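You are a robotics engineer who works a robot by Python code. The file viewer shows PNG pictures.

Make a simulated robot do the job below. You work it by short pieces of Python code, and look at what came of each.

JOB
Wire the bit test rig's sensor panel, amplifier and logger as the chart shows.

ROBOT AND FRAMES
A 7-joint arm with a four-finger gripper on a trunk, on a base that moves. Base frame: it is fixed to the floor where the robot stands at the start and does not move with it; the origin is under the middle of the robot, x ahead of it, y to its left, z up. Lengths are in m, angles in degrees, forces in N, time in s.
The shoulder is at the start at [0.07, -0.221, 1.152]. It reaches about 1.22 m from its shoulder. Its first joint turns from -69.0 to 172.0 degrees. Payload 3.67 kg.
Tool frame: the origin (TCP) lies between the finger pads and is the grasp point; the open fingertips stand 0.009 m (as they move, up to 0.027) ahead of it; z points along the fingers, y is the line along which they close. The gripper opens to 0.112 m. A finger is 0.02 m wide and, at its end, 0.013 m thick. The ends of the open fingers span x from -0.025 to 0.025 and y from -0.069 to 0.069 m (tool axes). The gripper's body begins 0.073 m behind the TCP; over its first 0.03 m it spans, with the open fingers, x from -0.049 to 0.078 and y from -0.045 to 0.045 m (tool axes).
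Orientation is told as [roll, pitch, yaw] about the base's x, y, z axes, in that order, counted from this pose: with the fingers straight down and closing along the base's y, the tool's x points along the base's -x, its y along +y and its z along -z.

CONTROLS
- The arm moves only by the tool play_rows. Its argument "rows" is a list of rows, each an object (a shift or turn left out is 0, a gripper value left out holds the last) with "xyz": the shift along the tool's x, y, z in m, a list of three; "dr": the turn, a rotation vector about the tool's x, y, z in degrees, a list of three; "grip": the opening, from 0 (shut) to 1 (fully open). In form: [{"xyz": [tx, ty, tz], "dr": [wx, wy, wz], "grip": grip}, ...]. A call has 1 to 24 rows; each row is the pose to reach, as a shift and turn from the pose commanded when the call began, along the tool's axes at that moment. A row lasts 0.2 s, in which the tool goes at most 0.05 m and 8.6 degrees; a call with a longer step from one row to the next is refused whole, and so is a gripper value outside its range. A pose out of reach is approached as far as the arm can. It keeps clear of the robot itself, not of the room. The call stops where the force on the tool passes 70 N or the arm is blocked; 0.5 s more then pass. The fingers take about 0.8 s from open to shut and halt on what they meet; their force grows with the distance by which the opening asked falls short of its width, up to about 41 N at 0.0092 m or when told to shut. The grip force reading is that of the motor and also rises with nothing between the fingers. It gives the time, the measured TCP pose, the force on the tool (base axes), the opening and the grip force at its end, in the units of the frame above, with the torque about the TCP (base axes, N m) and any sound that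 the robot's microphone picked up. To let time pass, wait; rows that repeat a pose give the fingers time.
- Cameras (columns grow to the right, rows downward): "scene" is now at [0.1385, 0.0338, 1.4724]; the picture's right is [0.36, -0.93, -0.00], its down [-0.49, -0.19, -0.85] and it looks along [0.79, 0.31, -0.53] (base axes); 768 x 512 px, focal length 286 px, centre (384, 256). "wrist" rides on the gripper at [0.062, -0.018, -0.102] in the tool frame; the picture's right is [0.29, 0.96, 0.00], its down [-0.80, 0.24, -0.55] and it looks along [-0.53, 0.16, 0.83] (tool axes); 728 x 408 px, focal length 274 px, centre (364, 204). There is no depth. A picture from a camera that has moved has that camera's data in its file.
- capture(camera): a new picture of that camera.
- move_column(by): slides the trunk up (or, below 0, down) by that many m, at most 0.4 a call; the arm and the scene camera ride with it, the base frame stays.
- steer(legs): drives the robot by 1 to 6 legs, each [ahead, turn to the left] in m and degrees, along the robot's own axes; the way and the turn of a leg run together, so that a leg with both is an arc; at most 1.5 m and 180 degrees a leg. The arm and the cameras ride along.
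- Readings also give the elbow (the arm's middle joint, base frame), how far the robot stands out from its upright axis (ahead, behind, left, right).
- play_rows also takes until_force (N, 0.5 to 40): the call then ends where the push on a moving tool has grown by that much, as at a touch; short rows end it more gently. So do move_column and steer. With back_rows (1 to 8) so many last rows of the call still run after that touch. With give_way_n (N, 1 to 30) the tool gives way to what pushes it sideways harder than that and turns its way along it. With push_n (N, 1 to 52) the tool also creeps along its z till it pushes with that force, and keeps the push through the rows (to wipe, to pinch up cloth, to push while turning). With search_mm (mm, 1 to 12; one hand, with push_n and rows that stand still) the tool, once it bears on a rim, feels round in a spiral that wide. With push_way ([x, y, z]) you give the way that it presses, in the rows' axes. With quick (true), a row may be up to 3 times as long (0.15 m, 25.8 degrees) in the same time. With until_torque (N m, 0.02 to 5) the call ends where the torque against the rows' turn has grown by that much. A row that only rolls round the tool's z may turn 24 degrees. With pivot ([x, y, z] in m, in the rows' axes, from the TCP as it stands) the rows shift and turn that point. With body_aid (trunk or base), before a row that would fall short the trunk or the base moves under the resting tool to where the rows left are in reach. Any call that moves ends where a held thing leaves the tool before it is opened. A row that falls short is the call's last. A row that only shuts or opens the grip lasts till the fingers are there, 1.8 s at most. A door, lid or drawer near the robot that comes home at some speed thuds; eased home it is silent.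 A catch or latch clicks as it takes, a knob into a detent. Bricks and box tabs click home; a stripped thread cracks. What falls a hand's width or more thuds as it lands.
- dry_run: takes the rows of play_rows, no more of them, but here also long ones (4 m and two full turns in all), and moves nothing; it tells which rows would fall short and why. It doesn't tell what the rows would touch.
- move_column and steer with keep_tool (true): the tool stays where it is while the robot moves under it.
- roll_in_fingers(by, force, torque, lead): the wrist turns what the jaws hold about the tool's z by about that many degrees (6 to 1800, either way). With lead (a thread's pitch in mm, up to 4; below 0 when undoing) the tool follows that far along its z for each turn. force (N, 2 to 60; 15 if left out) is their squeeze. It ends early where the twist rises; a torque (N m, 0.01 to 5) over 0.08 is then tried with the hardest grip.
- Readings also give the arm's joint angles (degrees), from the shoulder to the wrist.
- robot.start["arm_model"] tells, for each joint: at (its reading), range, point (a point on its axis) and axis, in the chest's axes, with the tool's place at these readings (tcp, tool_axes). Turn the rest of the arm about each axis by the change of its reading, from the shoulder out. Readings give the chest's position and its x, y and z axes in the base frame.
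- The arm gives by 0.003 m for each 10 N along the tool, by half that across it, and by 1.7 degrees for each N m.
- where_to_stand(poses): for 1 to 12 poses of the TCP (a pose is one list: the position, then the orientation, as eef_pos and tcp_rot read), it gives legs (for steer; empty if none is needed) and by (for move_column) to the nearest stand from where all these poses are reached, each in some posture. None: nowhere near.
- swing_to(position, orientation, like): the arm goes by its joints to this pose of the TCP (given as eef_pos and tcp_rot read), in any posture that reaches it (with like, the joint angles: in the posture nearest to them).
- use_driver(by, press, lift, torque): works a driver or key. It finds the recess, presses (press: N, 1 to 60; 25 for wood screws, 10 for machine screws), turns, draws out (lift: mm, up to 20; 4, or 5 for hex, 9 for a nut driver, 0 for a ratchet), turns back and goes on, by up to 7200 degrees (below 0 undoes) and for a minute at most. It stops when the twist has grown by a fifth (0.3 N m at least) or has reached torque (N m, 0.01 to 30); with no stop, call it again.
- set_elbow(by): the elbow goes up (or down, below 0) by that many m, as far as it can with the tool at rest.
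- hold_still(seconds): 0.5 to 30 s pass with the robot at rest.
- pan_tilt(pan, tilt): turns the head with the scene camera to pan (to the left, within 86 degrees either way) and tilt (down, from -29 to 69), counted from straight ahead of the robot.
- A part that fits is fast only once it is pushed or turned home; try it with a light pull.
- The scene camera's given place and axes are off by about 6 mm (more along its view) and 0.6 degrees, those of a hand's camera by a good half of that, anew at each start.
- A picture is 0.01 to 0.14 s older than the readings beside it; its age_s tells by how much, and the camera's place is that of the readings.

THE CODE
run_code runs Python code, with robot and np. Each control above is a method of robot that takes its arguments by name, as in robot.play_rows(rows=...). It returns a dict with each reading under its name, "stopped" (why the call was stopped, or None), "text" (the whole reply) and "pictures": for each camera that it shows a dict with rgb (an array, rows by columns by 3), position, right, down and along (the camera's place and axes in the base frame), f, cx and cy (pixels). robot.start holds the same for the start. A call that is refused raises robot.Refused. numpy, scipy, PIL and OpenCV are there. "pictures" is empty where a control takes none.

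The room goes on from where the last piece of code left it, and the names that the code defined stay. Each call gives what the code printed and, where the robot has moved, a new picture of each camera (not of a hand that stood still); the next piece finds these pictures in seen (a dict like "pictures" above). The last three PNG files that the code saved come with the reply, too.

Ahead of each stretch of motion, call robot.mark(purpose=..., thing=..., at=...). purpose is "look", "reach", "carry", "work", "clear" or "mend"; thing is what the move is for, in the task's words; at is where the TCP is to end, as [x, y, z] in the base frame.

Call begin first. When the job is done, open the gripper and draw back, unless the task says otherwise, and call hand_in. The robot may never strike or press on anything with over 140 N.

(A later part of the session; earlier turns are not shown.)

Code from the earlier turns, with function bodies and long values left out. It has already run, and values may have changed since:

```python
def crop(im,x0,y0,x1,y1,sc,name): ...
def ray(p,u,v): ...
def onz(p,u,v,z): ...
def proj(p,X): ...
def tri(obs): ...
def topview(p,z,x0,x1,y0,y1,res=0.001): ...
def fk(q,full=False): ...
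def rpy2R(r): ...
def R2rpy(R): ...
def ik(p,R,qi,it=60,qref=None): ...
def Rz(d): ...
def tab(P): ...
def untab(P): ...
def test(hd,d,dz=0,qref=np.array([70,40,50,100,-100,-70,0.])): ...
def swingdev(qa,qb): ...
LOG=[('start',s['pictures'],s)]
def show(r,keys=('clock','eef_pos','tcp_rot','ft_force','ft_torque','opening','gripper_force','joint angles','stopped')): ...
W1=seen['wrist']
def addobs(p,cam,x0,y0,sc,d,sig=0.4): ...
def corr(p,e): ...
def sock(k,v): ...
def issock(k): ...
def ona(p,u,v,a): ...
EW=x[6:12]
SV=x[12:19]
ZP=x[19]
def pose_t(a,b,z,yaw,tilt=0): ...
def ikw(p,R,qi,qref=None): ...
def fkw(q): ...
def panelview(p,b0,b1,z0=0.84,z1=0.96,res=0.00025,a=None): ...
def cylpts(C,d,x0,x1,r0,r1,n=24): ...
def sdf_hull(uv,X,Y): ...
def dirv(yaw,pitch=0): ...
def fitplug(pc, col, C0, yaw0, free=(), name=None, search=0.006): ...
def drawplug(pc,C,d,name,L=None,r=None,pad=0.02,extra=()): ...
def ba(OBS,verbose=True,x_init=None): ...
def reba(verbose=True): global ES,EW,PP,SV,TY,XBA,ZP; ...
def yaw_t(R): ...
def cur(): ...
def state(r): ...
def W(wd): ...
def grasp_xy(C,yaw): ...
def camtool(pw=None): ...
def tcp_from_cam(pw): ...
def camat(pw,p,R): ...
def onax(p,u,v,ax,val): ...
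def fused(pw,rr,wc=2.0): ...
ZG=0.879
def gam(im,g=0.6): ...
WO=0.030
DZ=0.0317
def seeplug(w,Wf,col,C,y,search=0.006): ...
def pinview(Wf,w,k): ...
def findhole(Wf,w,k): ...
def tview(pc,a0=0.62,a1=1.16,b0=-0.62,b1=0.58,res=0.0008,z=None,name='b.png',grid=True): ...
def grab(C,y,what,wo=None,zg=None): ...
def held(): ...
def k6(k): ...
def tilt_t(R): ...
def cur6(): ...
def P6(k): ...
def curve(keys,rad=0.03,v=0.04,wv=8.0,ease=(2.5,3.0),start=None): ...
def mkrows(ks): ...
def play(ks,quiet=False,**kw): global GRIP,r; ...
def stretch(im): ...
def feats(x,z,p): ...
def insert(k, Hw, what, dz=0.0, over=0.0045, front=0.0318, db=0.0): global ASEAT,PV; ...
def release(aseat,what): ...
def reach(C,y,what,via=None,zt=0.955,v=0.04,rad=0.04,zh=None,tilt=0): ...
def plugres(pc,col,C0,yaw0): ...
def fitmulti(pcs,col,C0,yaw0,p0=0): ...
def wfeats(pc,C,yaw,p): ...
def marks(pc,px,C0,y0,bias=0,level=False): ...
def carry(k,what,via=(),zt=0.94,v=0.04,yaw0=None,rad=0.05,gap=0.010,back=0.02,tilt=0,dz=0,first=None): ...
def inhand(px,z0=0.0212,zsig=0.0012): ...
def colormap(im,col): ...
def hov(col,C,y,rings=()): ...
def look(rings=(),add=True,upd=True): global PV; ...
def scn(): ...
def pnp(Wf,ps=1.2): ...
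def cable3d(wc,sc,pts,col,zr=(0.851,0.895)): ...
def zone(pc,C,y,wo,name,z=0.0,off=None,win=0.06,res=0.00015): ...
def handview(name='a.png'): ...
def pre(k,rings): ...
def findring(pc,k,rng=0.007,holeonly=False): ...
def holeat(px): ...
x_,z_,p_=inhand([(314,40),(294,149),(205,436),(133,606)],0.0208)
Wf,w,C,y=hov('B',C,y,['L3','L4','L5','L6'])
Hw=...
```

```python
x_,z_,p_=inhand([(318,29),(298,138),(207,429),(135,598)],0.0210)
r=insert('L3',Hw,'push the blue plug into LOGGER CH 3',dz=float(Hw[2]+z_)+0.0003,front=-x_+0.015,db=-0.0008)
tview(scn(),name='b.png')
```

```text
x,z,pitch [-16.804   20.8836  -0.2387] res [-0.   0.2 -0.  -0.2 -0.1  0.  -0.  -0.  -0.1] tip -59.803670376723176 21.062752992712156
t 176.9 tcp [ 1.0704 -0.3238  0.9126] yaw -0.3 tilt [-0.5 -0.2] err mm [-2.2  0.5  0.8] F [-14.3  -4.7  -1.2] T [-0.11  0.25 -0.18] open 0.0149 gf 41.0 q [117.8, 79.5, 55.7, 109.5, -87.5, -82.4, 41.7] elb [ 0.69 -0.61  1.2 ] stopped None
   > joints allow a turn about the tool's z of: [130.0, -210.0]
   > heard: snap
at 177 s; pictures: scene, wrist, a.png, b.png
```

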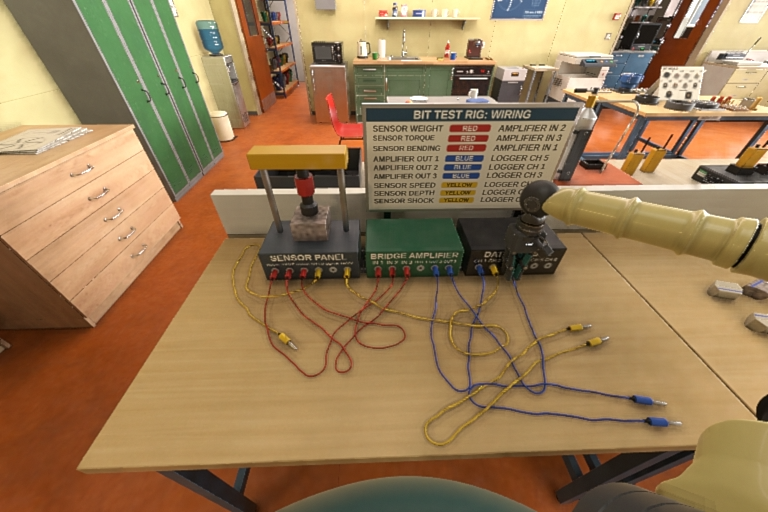

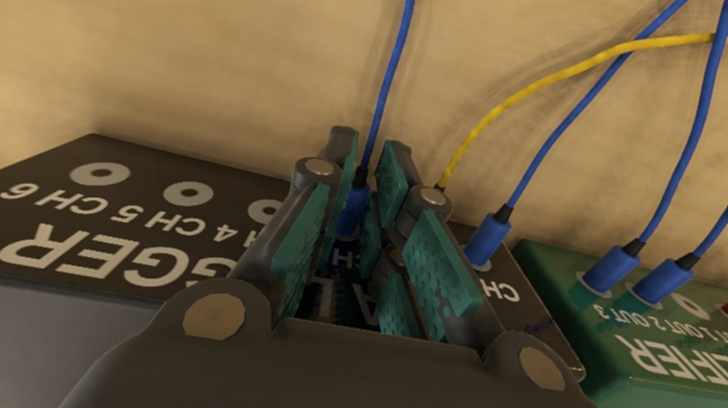

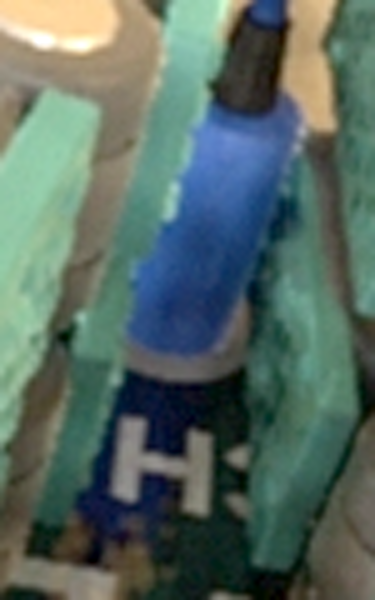

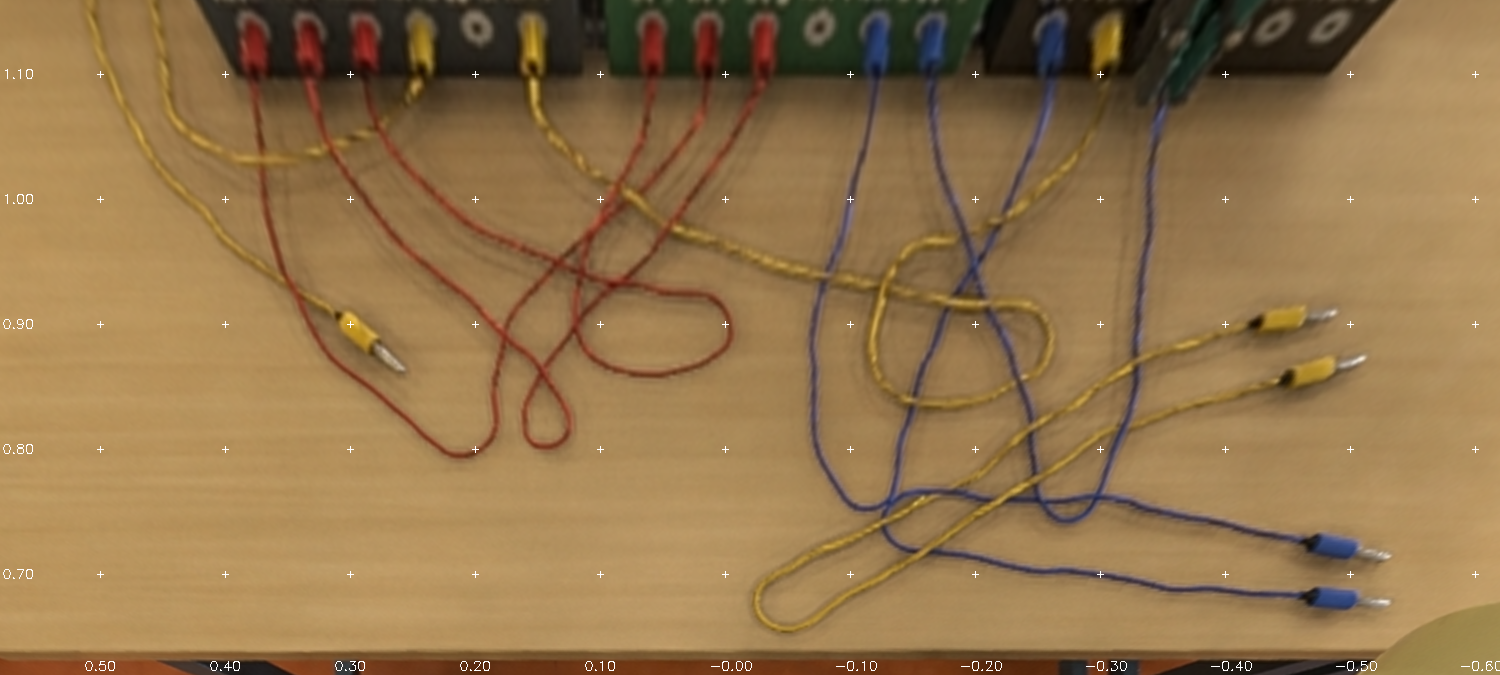

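```python
cands=[(i,tab(l[1]['tcp']),yaw_t(l[1]['R'])) for i,l in enumerate(LOG) if 'tcp' in l[1]]
for i,p_,y_ in cands:
    pc=corr(LOG[i][1],EW);P=untab([0.81,-0.33,0.855]);d=(P-pc['position'])@pc['along'];uv=proj(pc,P)
    if d>0 and -30<uv[0]<758 and -30<uv[1]<330:print(i,p_,round(y_),uv,round(d,2))
tview(scn(),0.63,0.95,-0.42,0.0,0.0003,name='b.png')
```

```text
22 [ 0.9458 -0.0914  0.9115] -62 [ 19.6053 245.263 ] 0.21
at 177 s; pictures: b.png
```

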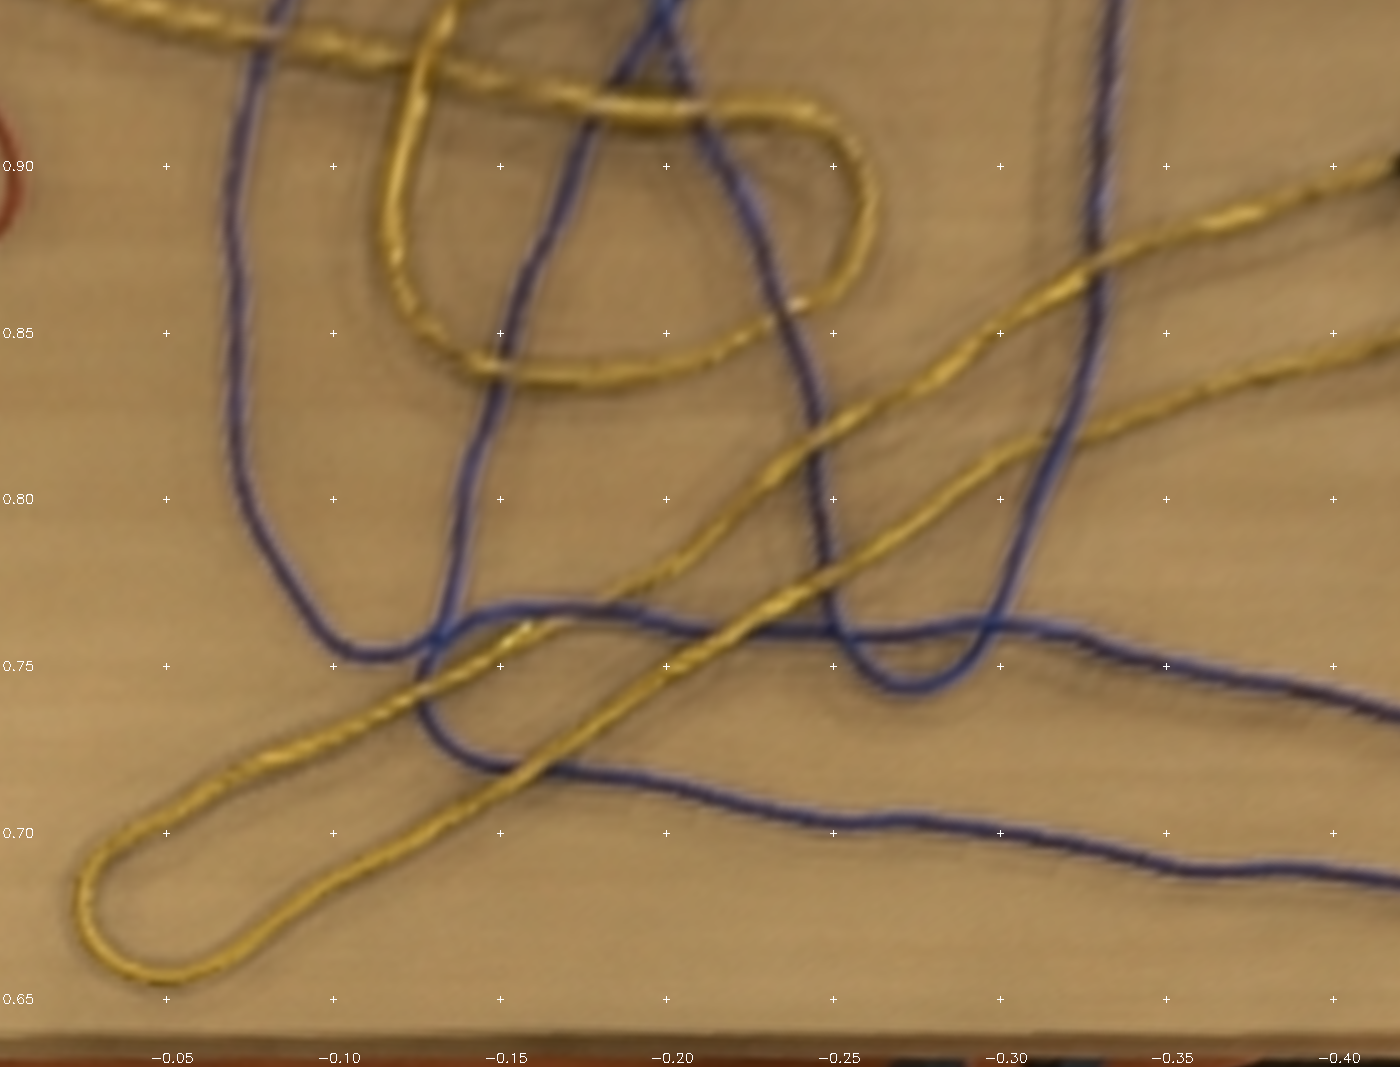

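```python
crop(LOG[22][1]['rgb'],0,60,260,380,4,'a.png')
```

```text
at 177 s; pictures: a.png
```

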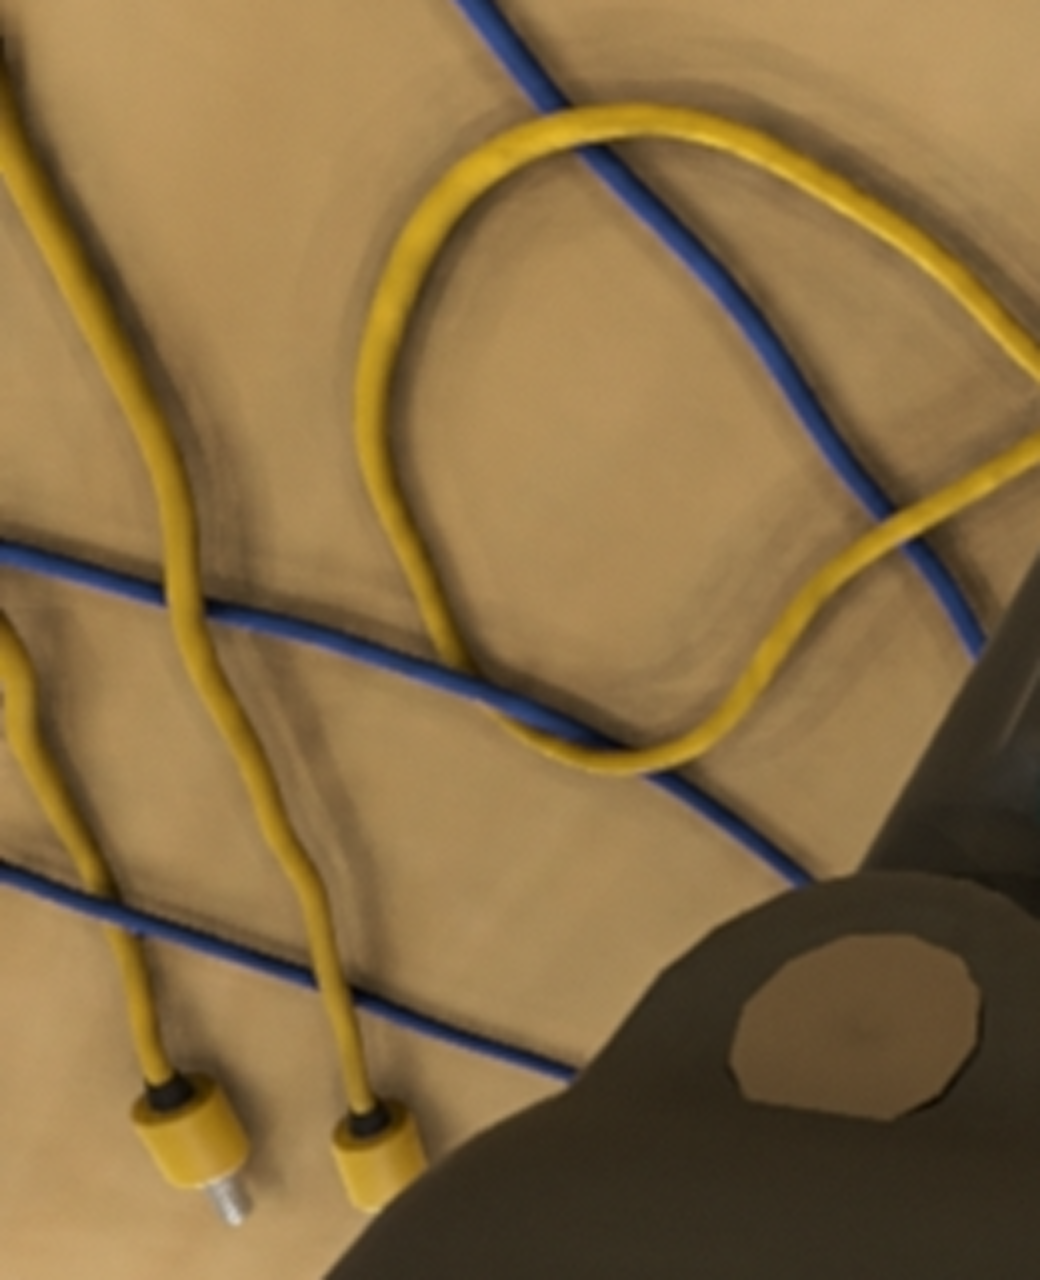

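```python
C=untab([0.9035,-0.4435,ZP]);y=-85
release(ASEAT-0.0005,'blue plug in LOGGER CH 3')
r=reach(C,y,'third yellow lead, first plug')
Wf,w,C,y=hov('Y',C,y)
```

```text
14 rows {}
t 181.0 tcp [ 0.9043 -0.4274  0.91  ] yaw -85.0 tilt [-0.2  0.1] err mm [ 2.2 -0.4 -2. ] F [-0.6 -0.4  0.2] T [-0.01  0.02 -0.01] open 0.0305 gf 0.0 q [118.8, 106.4, 63.9, 125.1, -95.3, -96.1, 118.4] elb [ 0.49 -0.66  1.09] stopped None
   > joints allow a turn about the tool's z of: [50.0, -290.0]
cam-cmd [-0.1 -2.7 -2.1] eef-cmd [ 2.2 -0.4 -2. ] rot cam-cmd [0.03 0.22 0.02]
a.png x0,y0,sc 294 97 4
plug [ 0.9016 -0.4371  0.8584] -82.9 shift mm [-1.9  6.4  0. ] in tool [-0.0089 -0.0019  0.0522]
at 181 s; pictures: scene, wrist, a.png, b.png
```

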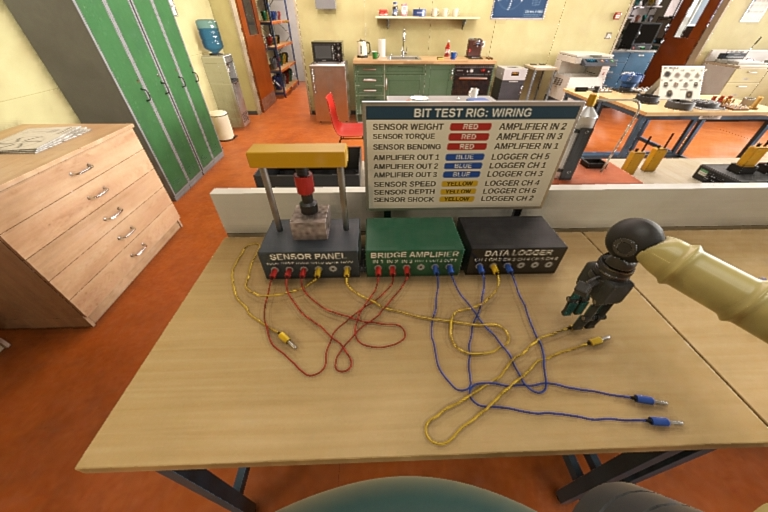

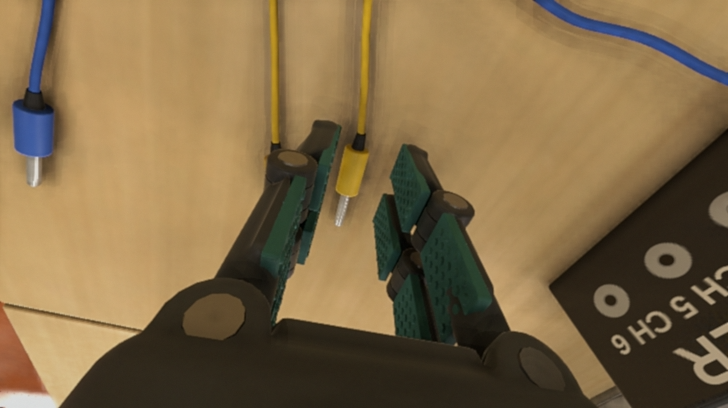

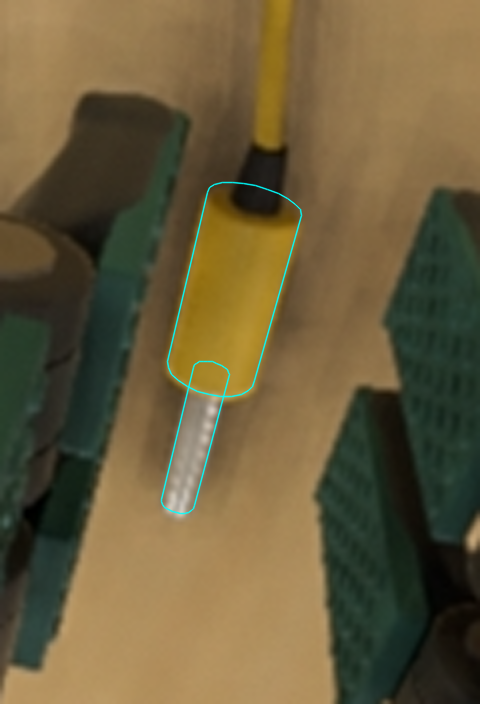

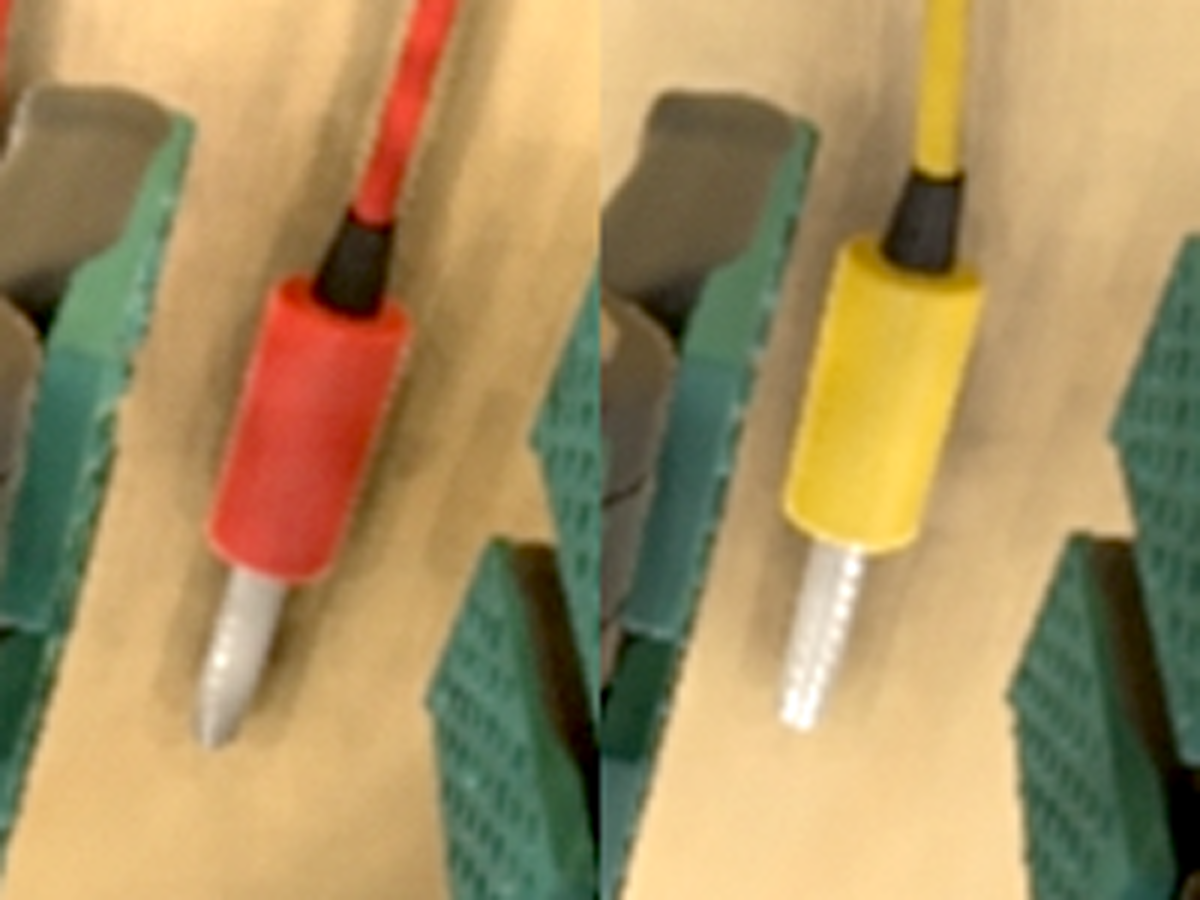

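```python
r=grab(C,y,'third yellow lead, first plug',wo=0.027,zg=ZG+0.0005)
if held():
    r=carry('S5','yellow plug to SENSOR DEPTH',first=[cur()[0]+0.003,cur()[1]+0.008,0.955,cur()[3]+5,0],via=[[0.915,-0.15,0.96,-15],[0.92,0.15,0.945,0]],zt=0.94,rad=0.09,v=0.045,back=0.03,dz=0.0)
    Wf,w,Hw=pre('S5',['A4'])
    tview(scn(),name='c.png')
```

```text
t 182.7 tcp [ 0.9004 -0.4206  0.8807] yaw -83.0 tilt [-0.   0.1] err mm [ 1.1 -0.1  1.2] F [0.2 0.6 0.1] T [-0.02  0.01  0.03] open 0.0147 gf 40.3 q [117.4, 106.4, 61.1, 125.8, -97.4, -92.4, 117.3] elb [ 0.48 -0.66  1.09] stopped None
   > mean force: [-0.29, 0.15, -0.09]
   > joints allow a turn about the tool's z of: [50.0, -290.0]
21 rows {} tip nearest to panel 0.0085
t 187.4 tcp [1.0307 0.193  0.9123] yaw 0.1 tilt [-0.   0.2] err mm [-0.8  1.4  1.1] F [-0.1 -0.2 -0.5] T [-0.02  0.05  0.  ] open 0.0147 gf 40.9 q [104.9, 29.9, 68.9, 105.8, -80.8, -73.5, 85.3] elb [ 0.96 -0.26  1.26] stopped None
   > joints allow a turn about the tool's z of: [90.0, -250.0]
cam-cmd [-0.8  1.3  2.2] eef-cmd [-0.8  1.4  1.1] rot cam-cmd [ 0.23 -0.03  0.14]
A4 0.0 [-0.  7.  7.]
hole px [230. 840.] area 5993 in tool [-0.07   -0.0035  0.0227]
hole from TCP [ 0.07   -0.0034 -0.0227] model [ 0.07   -0.0008 -0.0216]
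at 188 s; pictures: scene, wrist, b.png, c.png
```

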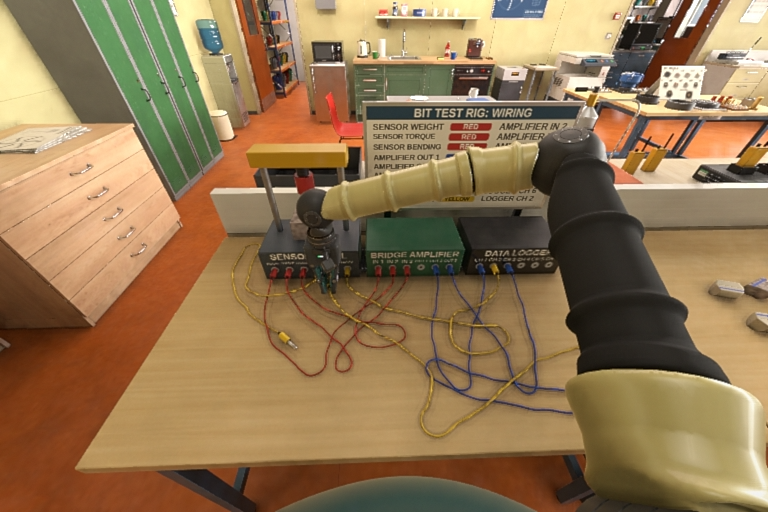

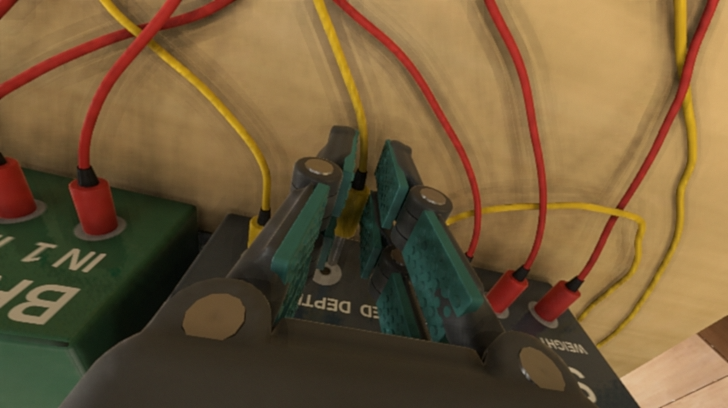

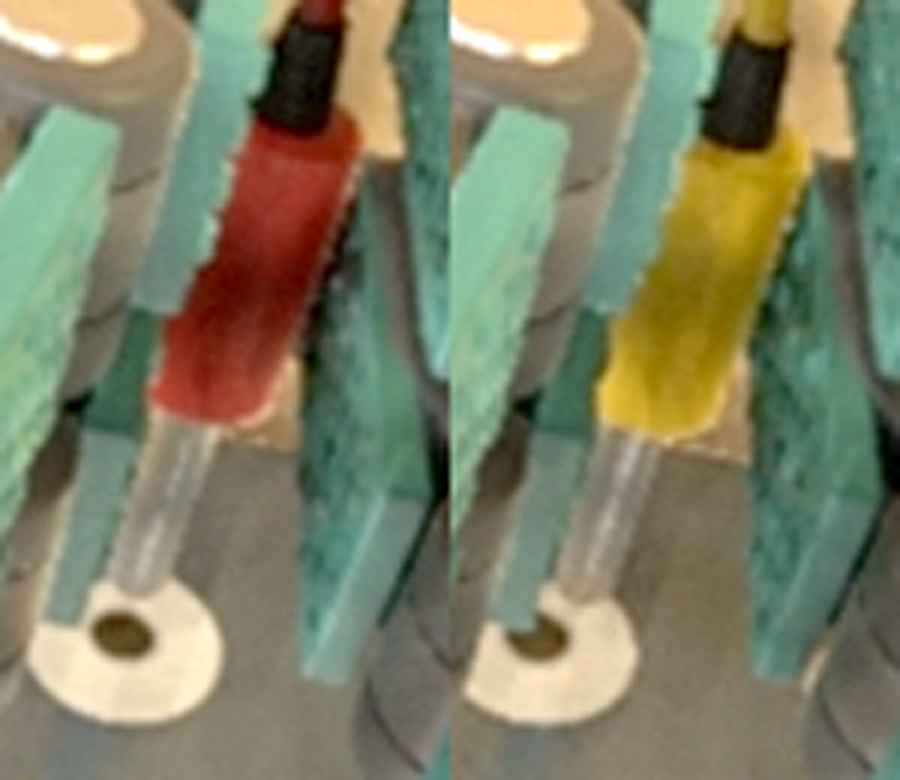

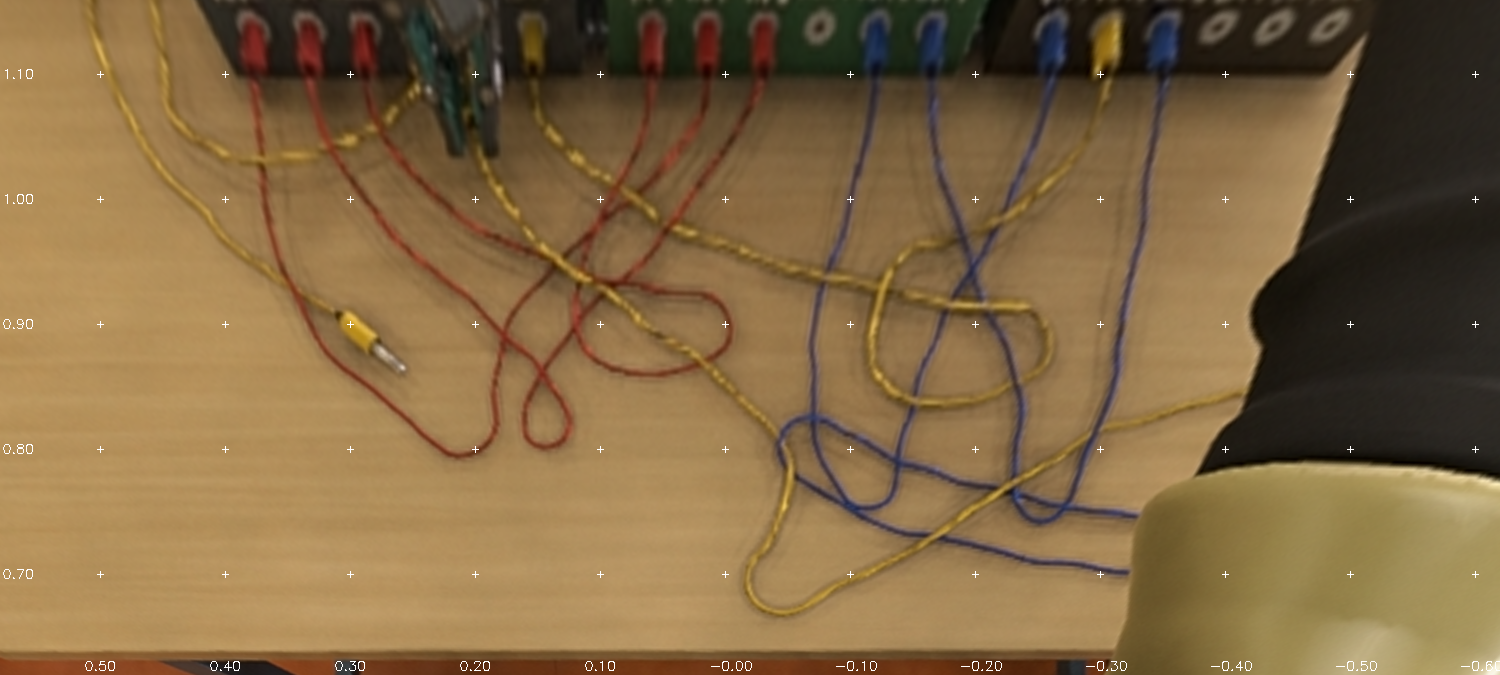

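```python
x_,z_,p_=inhand([(312,42),(293,151),(204,437),(133,606)],0.0220)
Hw=holeat((87,638))
r=insert('S5',Hw,'push the yellow plug into SENSOR DEPTH',dz=float(Hw[2]+z_)+0.0003,front=-x_+0.015,db=-0.0001)
tview(scn(),name='b.png')
```

```text
x,z,pitch [-18.6502  21.7495   0.0948] res [-0.   0.4 -0.1 -0.7 -0.3  0.3 -0.3 -0.1 -0.2] tip -61.65015522295235 21.67838941163533
picked hole from TCP [ 0.07   -0.0028 -0.0217]
t 191.1 tcp [1.0696 0.1906 0.9116] yaw 0.2 tilt [-0.3  0.3] err mm [-2.4  1.4 -0.6] F [-9.9  2.7  2.3] T [0.02 0.14 0.1 ] open 0.0147 gf 40.9 q [104.1, 29.7, 69.3, 100.7, -79.7, -74.3, 80.1] elb [ 0.96 -0.26  1.26] stopped None
   > joints allow a turn about the tool's z of: [90.0, -250.0]
   > heard: snap
at 191 s; pictures: scene, wrist, a.png, b.png
```

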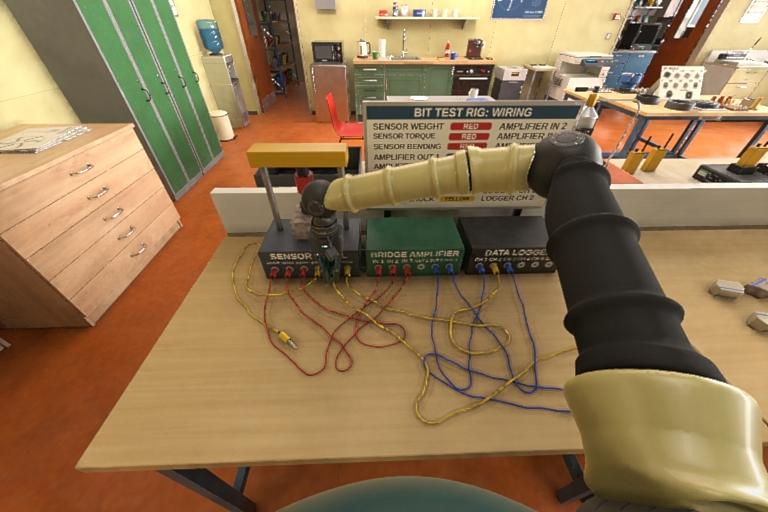

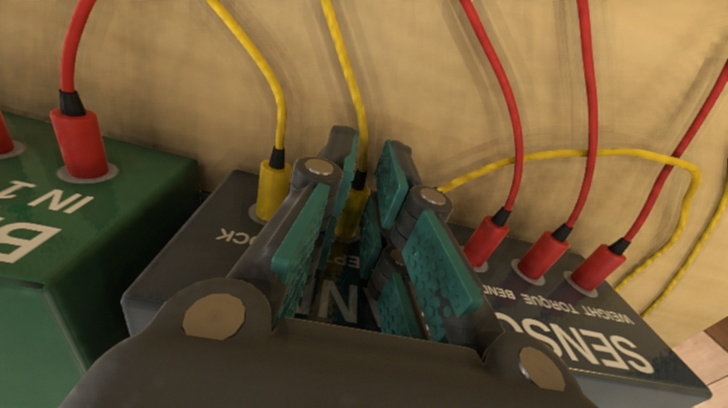

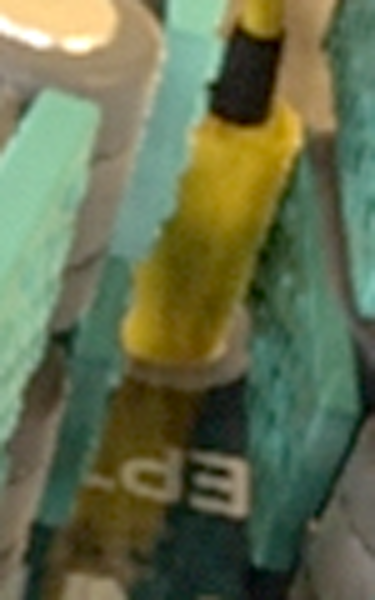

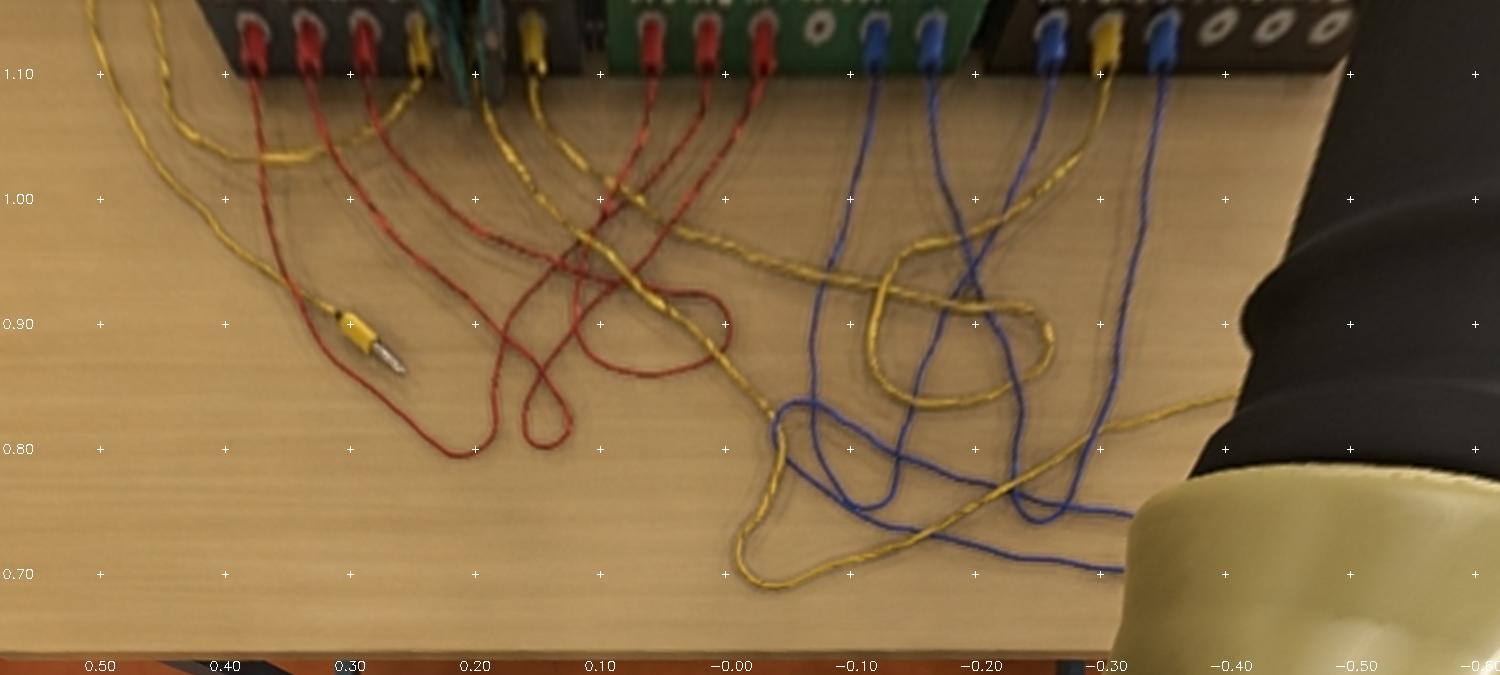

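```python
wq=corr([l[1] for l in LOG if 'tcp' in l[1] and abs(tab(l[1]['tcp'])[0]-0.735)<0.01][0],EW)
C,y,o=fitplug(wq,'Y',untab([0.893,0.295,ZP]),229,name='c.png');print(tab(C),y)
release(ASEAT-0.0005,'yellow plug in SENSOR DEPTH')
r=reach(C,y,'yellow lead from SPEED, second plug',via=[[0.975,0.25,0.955,105,W(WO),0]])
Wf,w,C,y=hov('Y',C,y)
zone(w,C,y,0.025,'c.png')
```

```text
c.png x0,y0,sc 0 0 3
[0.8907 0.292  0.8584] 228.92753316875564
24 rows {'quick': True}
t 197.6 tcp [0.9033 0.3061 0.9116] yaw -131.0 tilt [-0.1  0.2] err mm [ 1.8  1.6 -0.4] F [0.2 0.5 0.2] T [-0.01  0.01 -0.02] open 0.0306 gf 0.1 q [96.4, 19.3, 80.8, 110.5, -86.7, -81.1, -125.4] elb [ 0.98 -0.16  1.21] stopped None
   > joints allow a turn about the tool's z of: [300.0, -40.0]
cam-cmd [0.4 1.7 0.1] eef-cmd [ 1.8  1.6 -0.4] rot cam-cmd [0.11 0.13 0.15]
a.png x0,y0,sc 296 112 4
plug [0.8918 0.2911 0.8584] 229.6 shift mm [ 1.1 -1.   0. ] in tool [-0.0179  0.0017  0.0535]
at 198 s; pictures: scene, wrist, a.png, b.png, c.png
```

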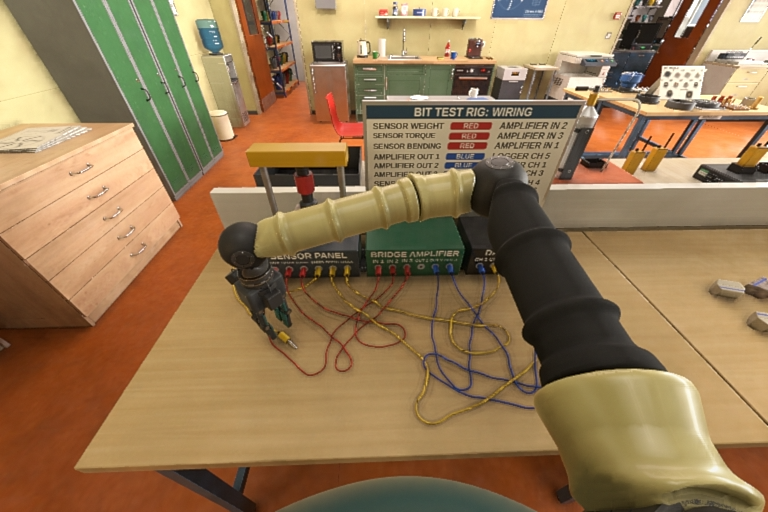

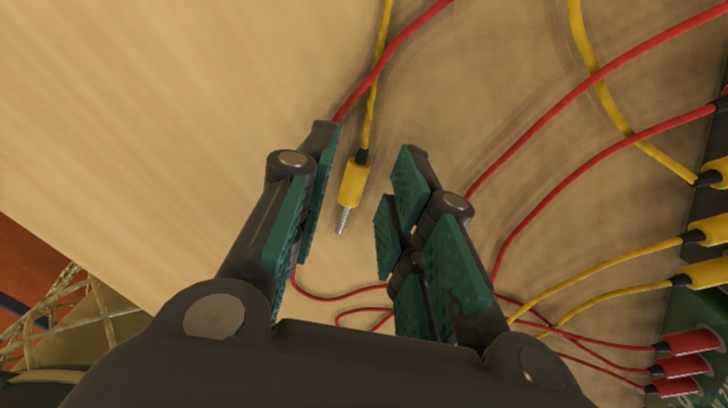

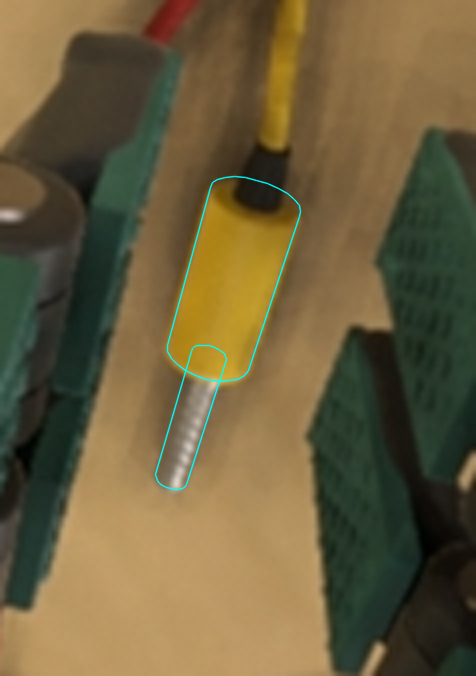

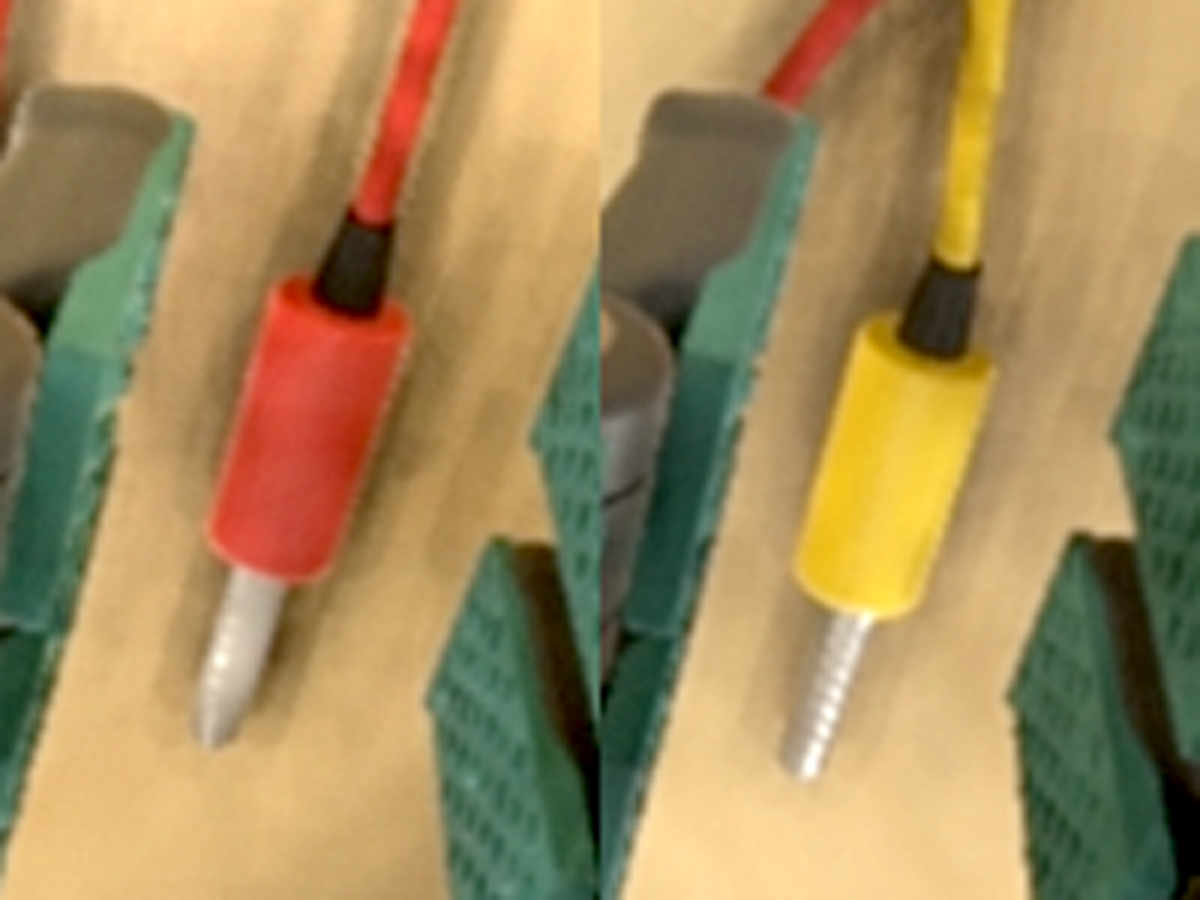

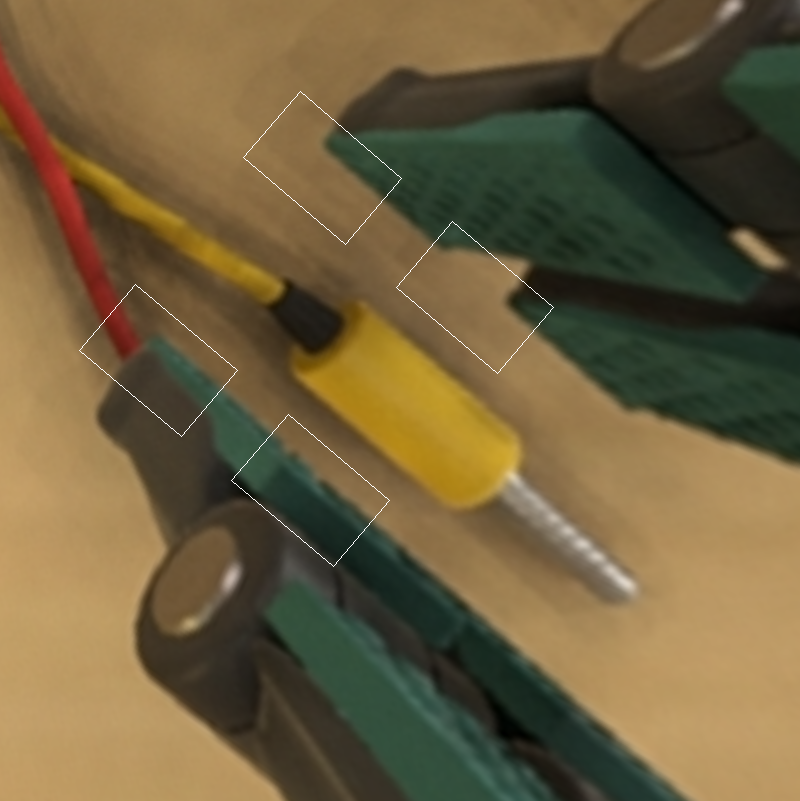

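```python
r=grab(C,y,'yellow lead from SPEED, second plug',wo=0.025,zg=ZG+0.0012)
ZGR=cur()[2]
if held():
    keys=[[0.895,0.295,0.925,226,0],[0.872,0.225,0.965,205,0],[0.895,0.232,0.965,100,0],[0.90,0.20,0.962,15,0]]
    for wv in np.arange(8.5,16,0.5):
        ks=curve(keys,rad=[0.03,0.02,0.015],v=0.035,wv=wv,ease=(2,1.5))
        if len(ks)<=24:break
    print(wv,len(ks))
    X=tab(sock('L4',SV))
    robot.mark(purpose='carry',thing='yellow plug to LOGGER CH 4',at=[float(v) for v in untab([SV[0]-0.0315,X[1],ZGR+DZ])])
    r=play(ks,quick=True);handview()
```

```text
t 199.4 tcp [0.9031 0.3024 0.8812] yaw -130.5 tilt [-0.1 -0.2] err mm [ 0.8 -0.9  1. ] F [-0.7  0.8  3.4] T [0.07 0.03 0.  ] open 0.0148 gf 40.8 q [94.2, 19.1, 78.8, 110.3, -89.5, -79.5, -125.7] elb [ 0.98 -0.17  1.19] stopped None
   > mean force: [-0.7, -0.04, 2.54]
   > joints allow a turn about the tool's z of: [300.0, -40.0]
10.5 24
t 204.6 tcp [0.8999 0.1985 0.9618] yaw 14.9 tilt [0.1 0.1] err mm [-0.1 -1.5 -0.2] F [ 0.6 -0.1 -0.4] T [ 0.03 -0.01 -0.02] open 0.0144 gf 41.0 q [108.9, 29.8, 72.5, 121.0, -79.7, -75.0, 85.5] elb [ 0.95 -0.26  1.3 ] stopped None
   > joints allow a turn about the tool's z of: [150.0, -250.0]
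at 205 s; pictures: scene, wrist, a.png
```

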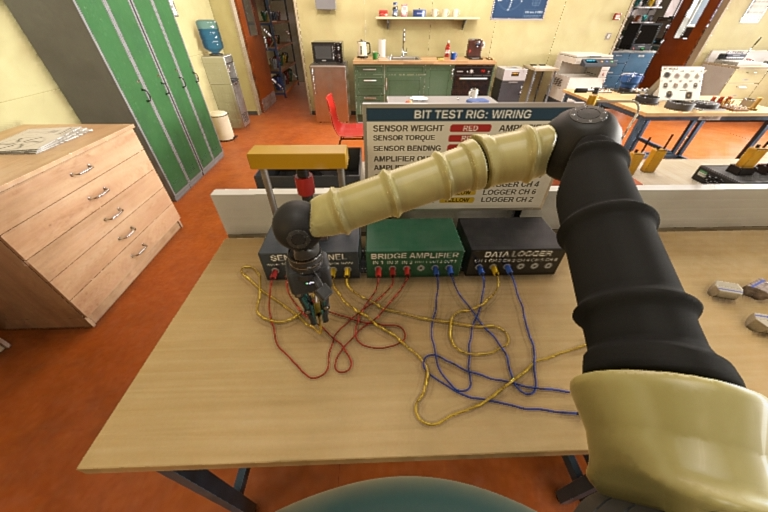

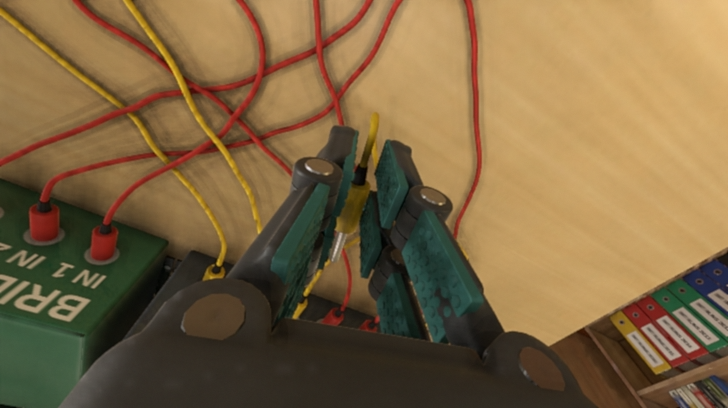

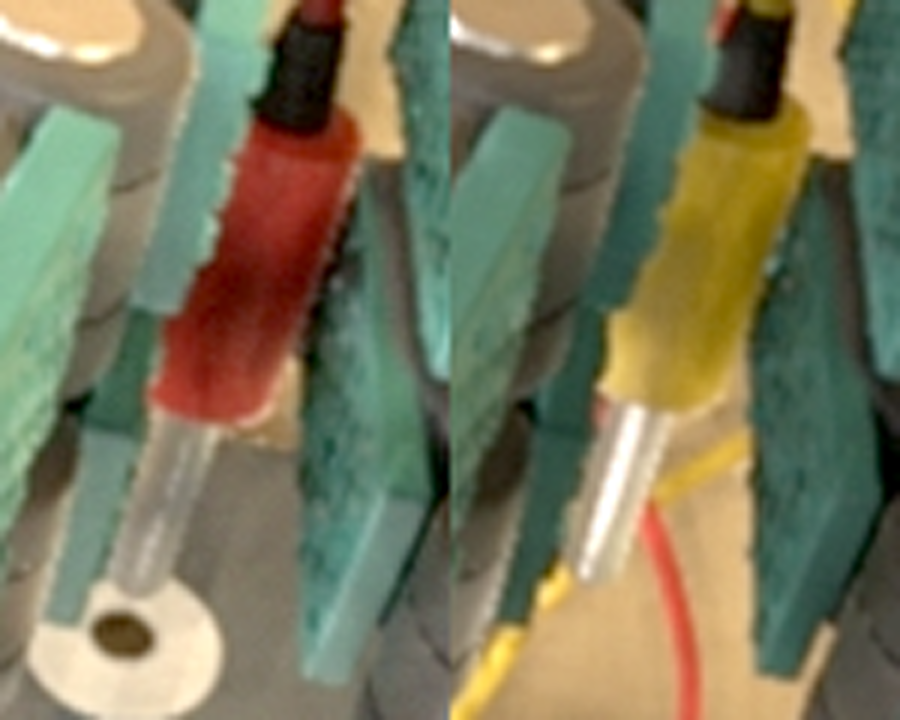

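```python
w1=corr(W1,EW)
pts=[(436,635),(400,780),(388,900),(372,960),(376,1030),(355,1090),(335,1200),(345,1245),(385,1252),(410,1220),(437,1090),(450,1000),(472,890),(495,830),(535,655)]
P=np.array([onz(w1,200+X/4,Y/4,0.853) for X,Y in pts]);print('length',np.linalg.norm(np.diff(P,axis=0),axis=1).sum())
tview(scn(),name='b.png',a1=1.25)
```

```text
length 0.921421246951719
at 205 s; pictures: b.png
```

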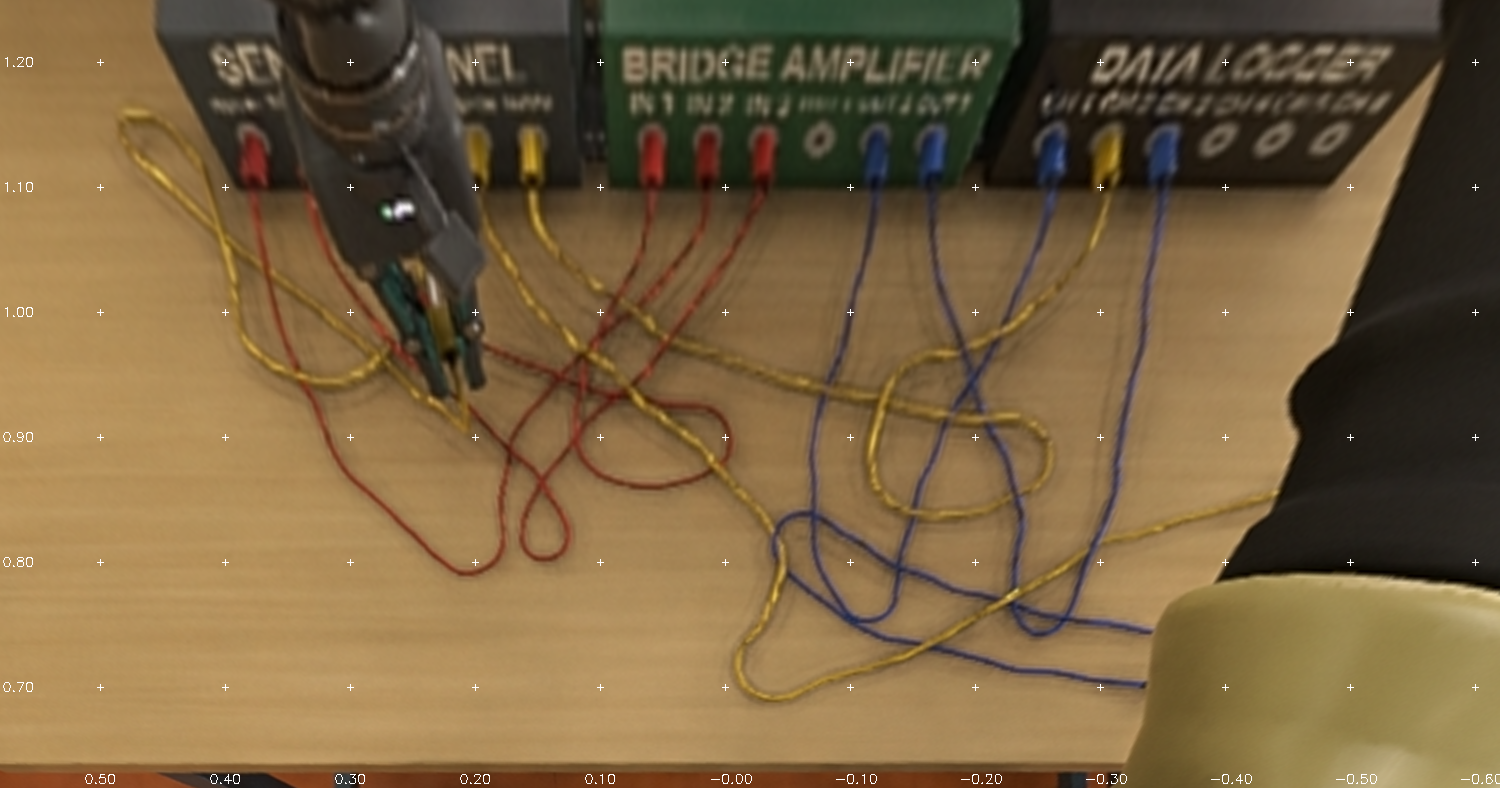

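```python
ks=curve([[0.925,0.08,0.955,0,0],[0.965,-0.24,0.948,0,0]],rad=0.06,v=0.03,ease=(1.5,2.5))
r=play(ks)
tview(scn(),name='b.png')
```

```text
t 208.5 tcp [ 0.9662 -0.2389  0.9471] yaw 0.2 tilt [-0.   0.4] err mm [ 1.2  1.1 -0.9] F [-0.9  0.9  0.3] T [ 0.01 -0.   -0.01] open 0.0144 gf 40.2 q [117.2, 82.4, 61.9, 126.9, -87.8, -86.9, 56.4] elb [ 0.67 -0.62  1.2 ] stopped None
   > joints allow a turn about the tool's z of: [110.0, -220.0]
at 208 s; pictures: scene, wrist, b.png
```

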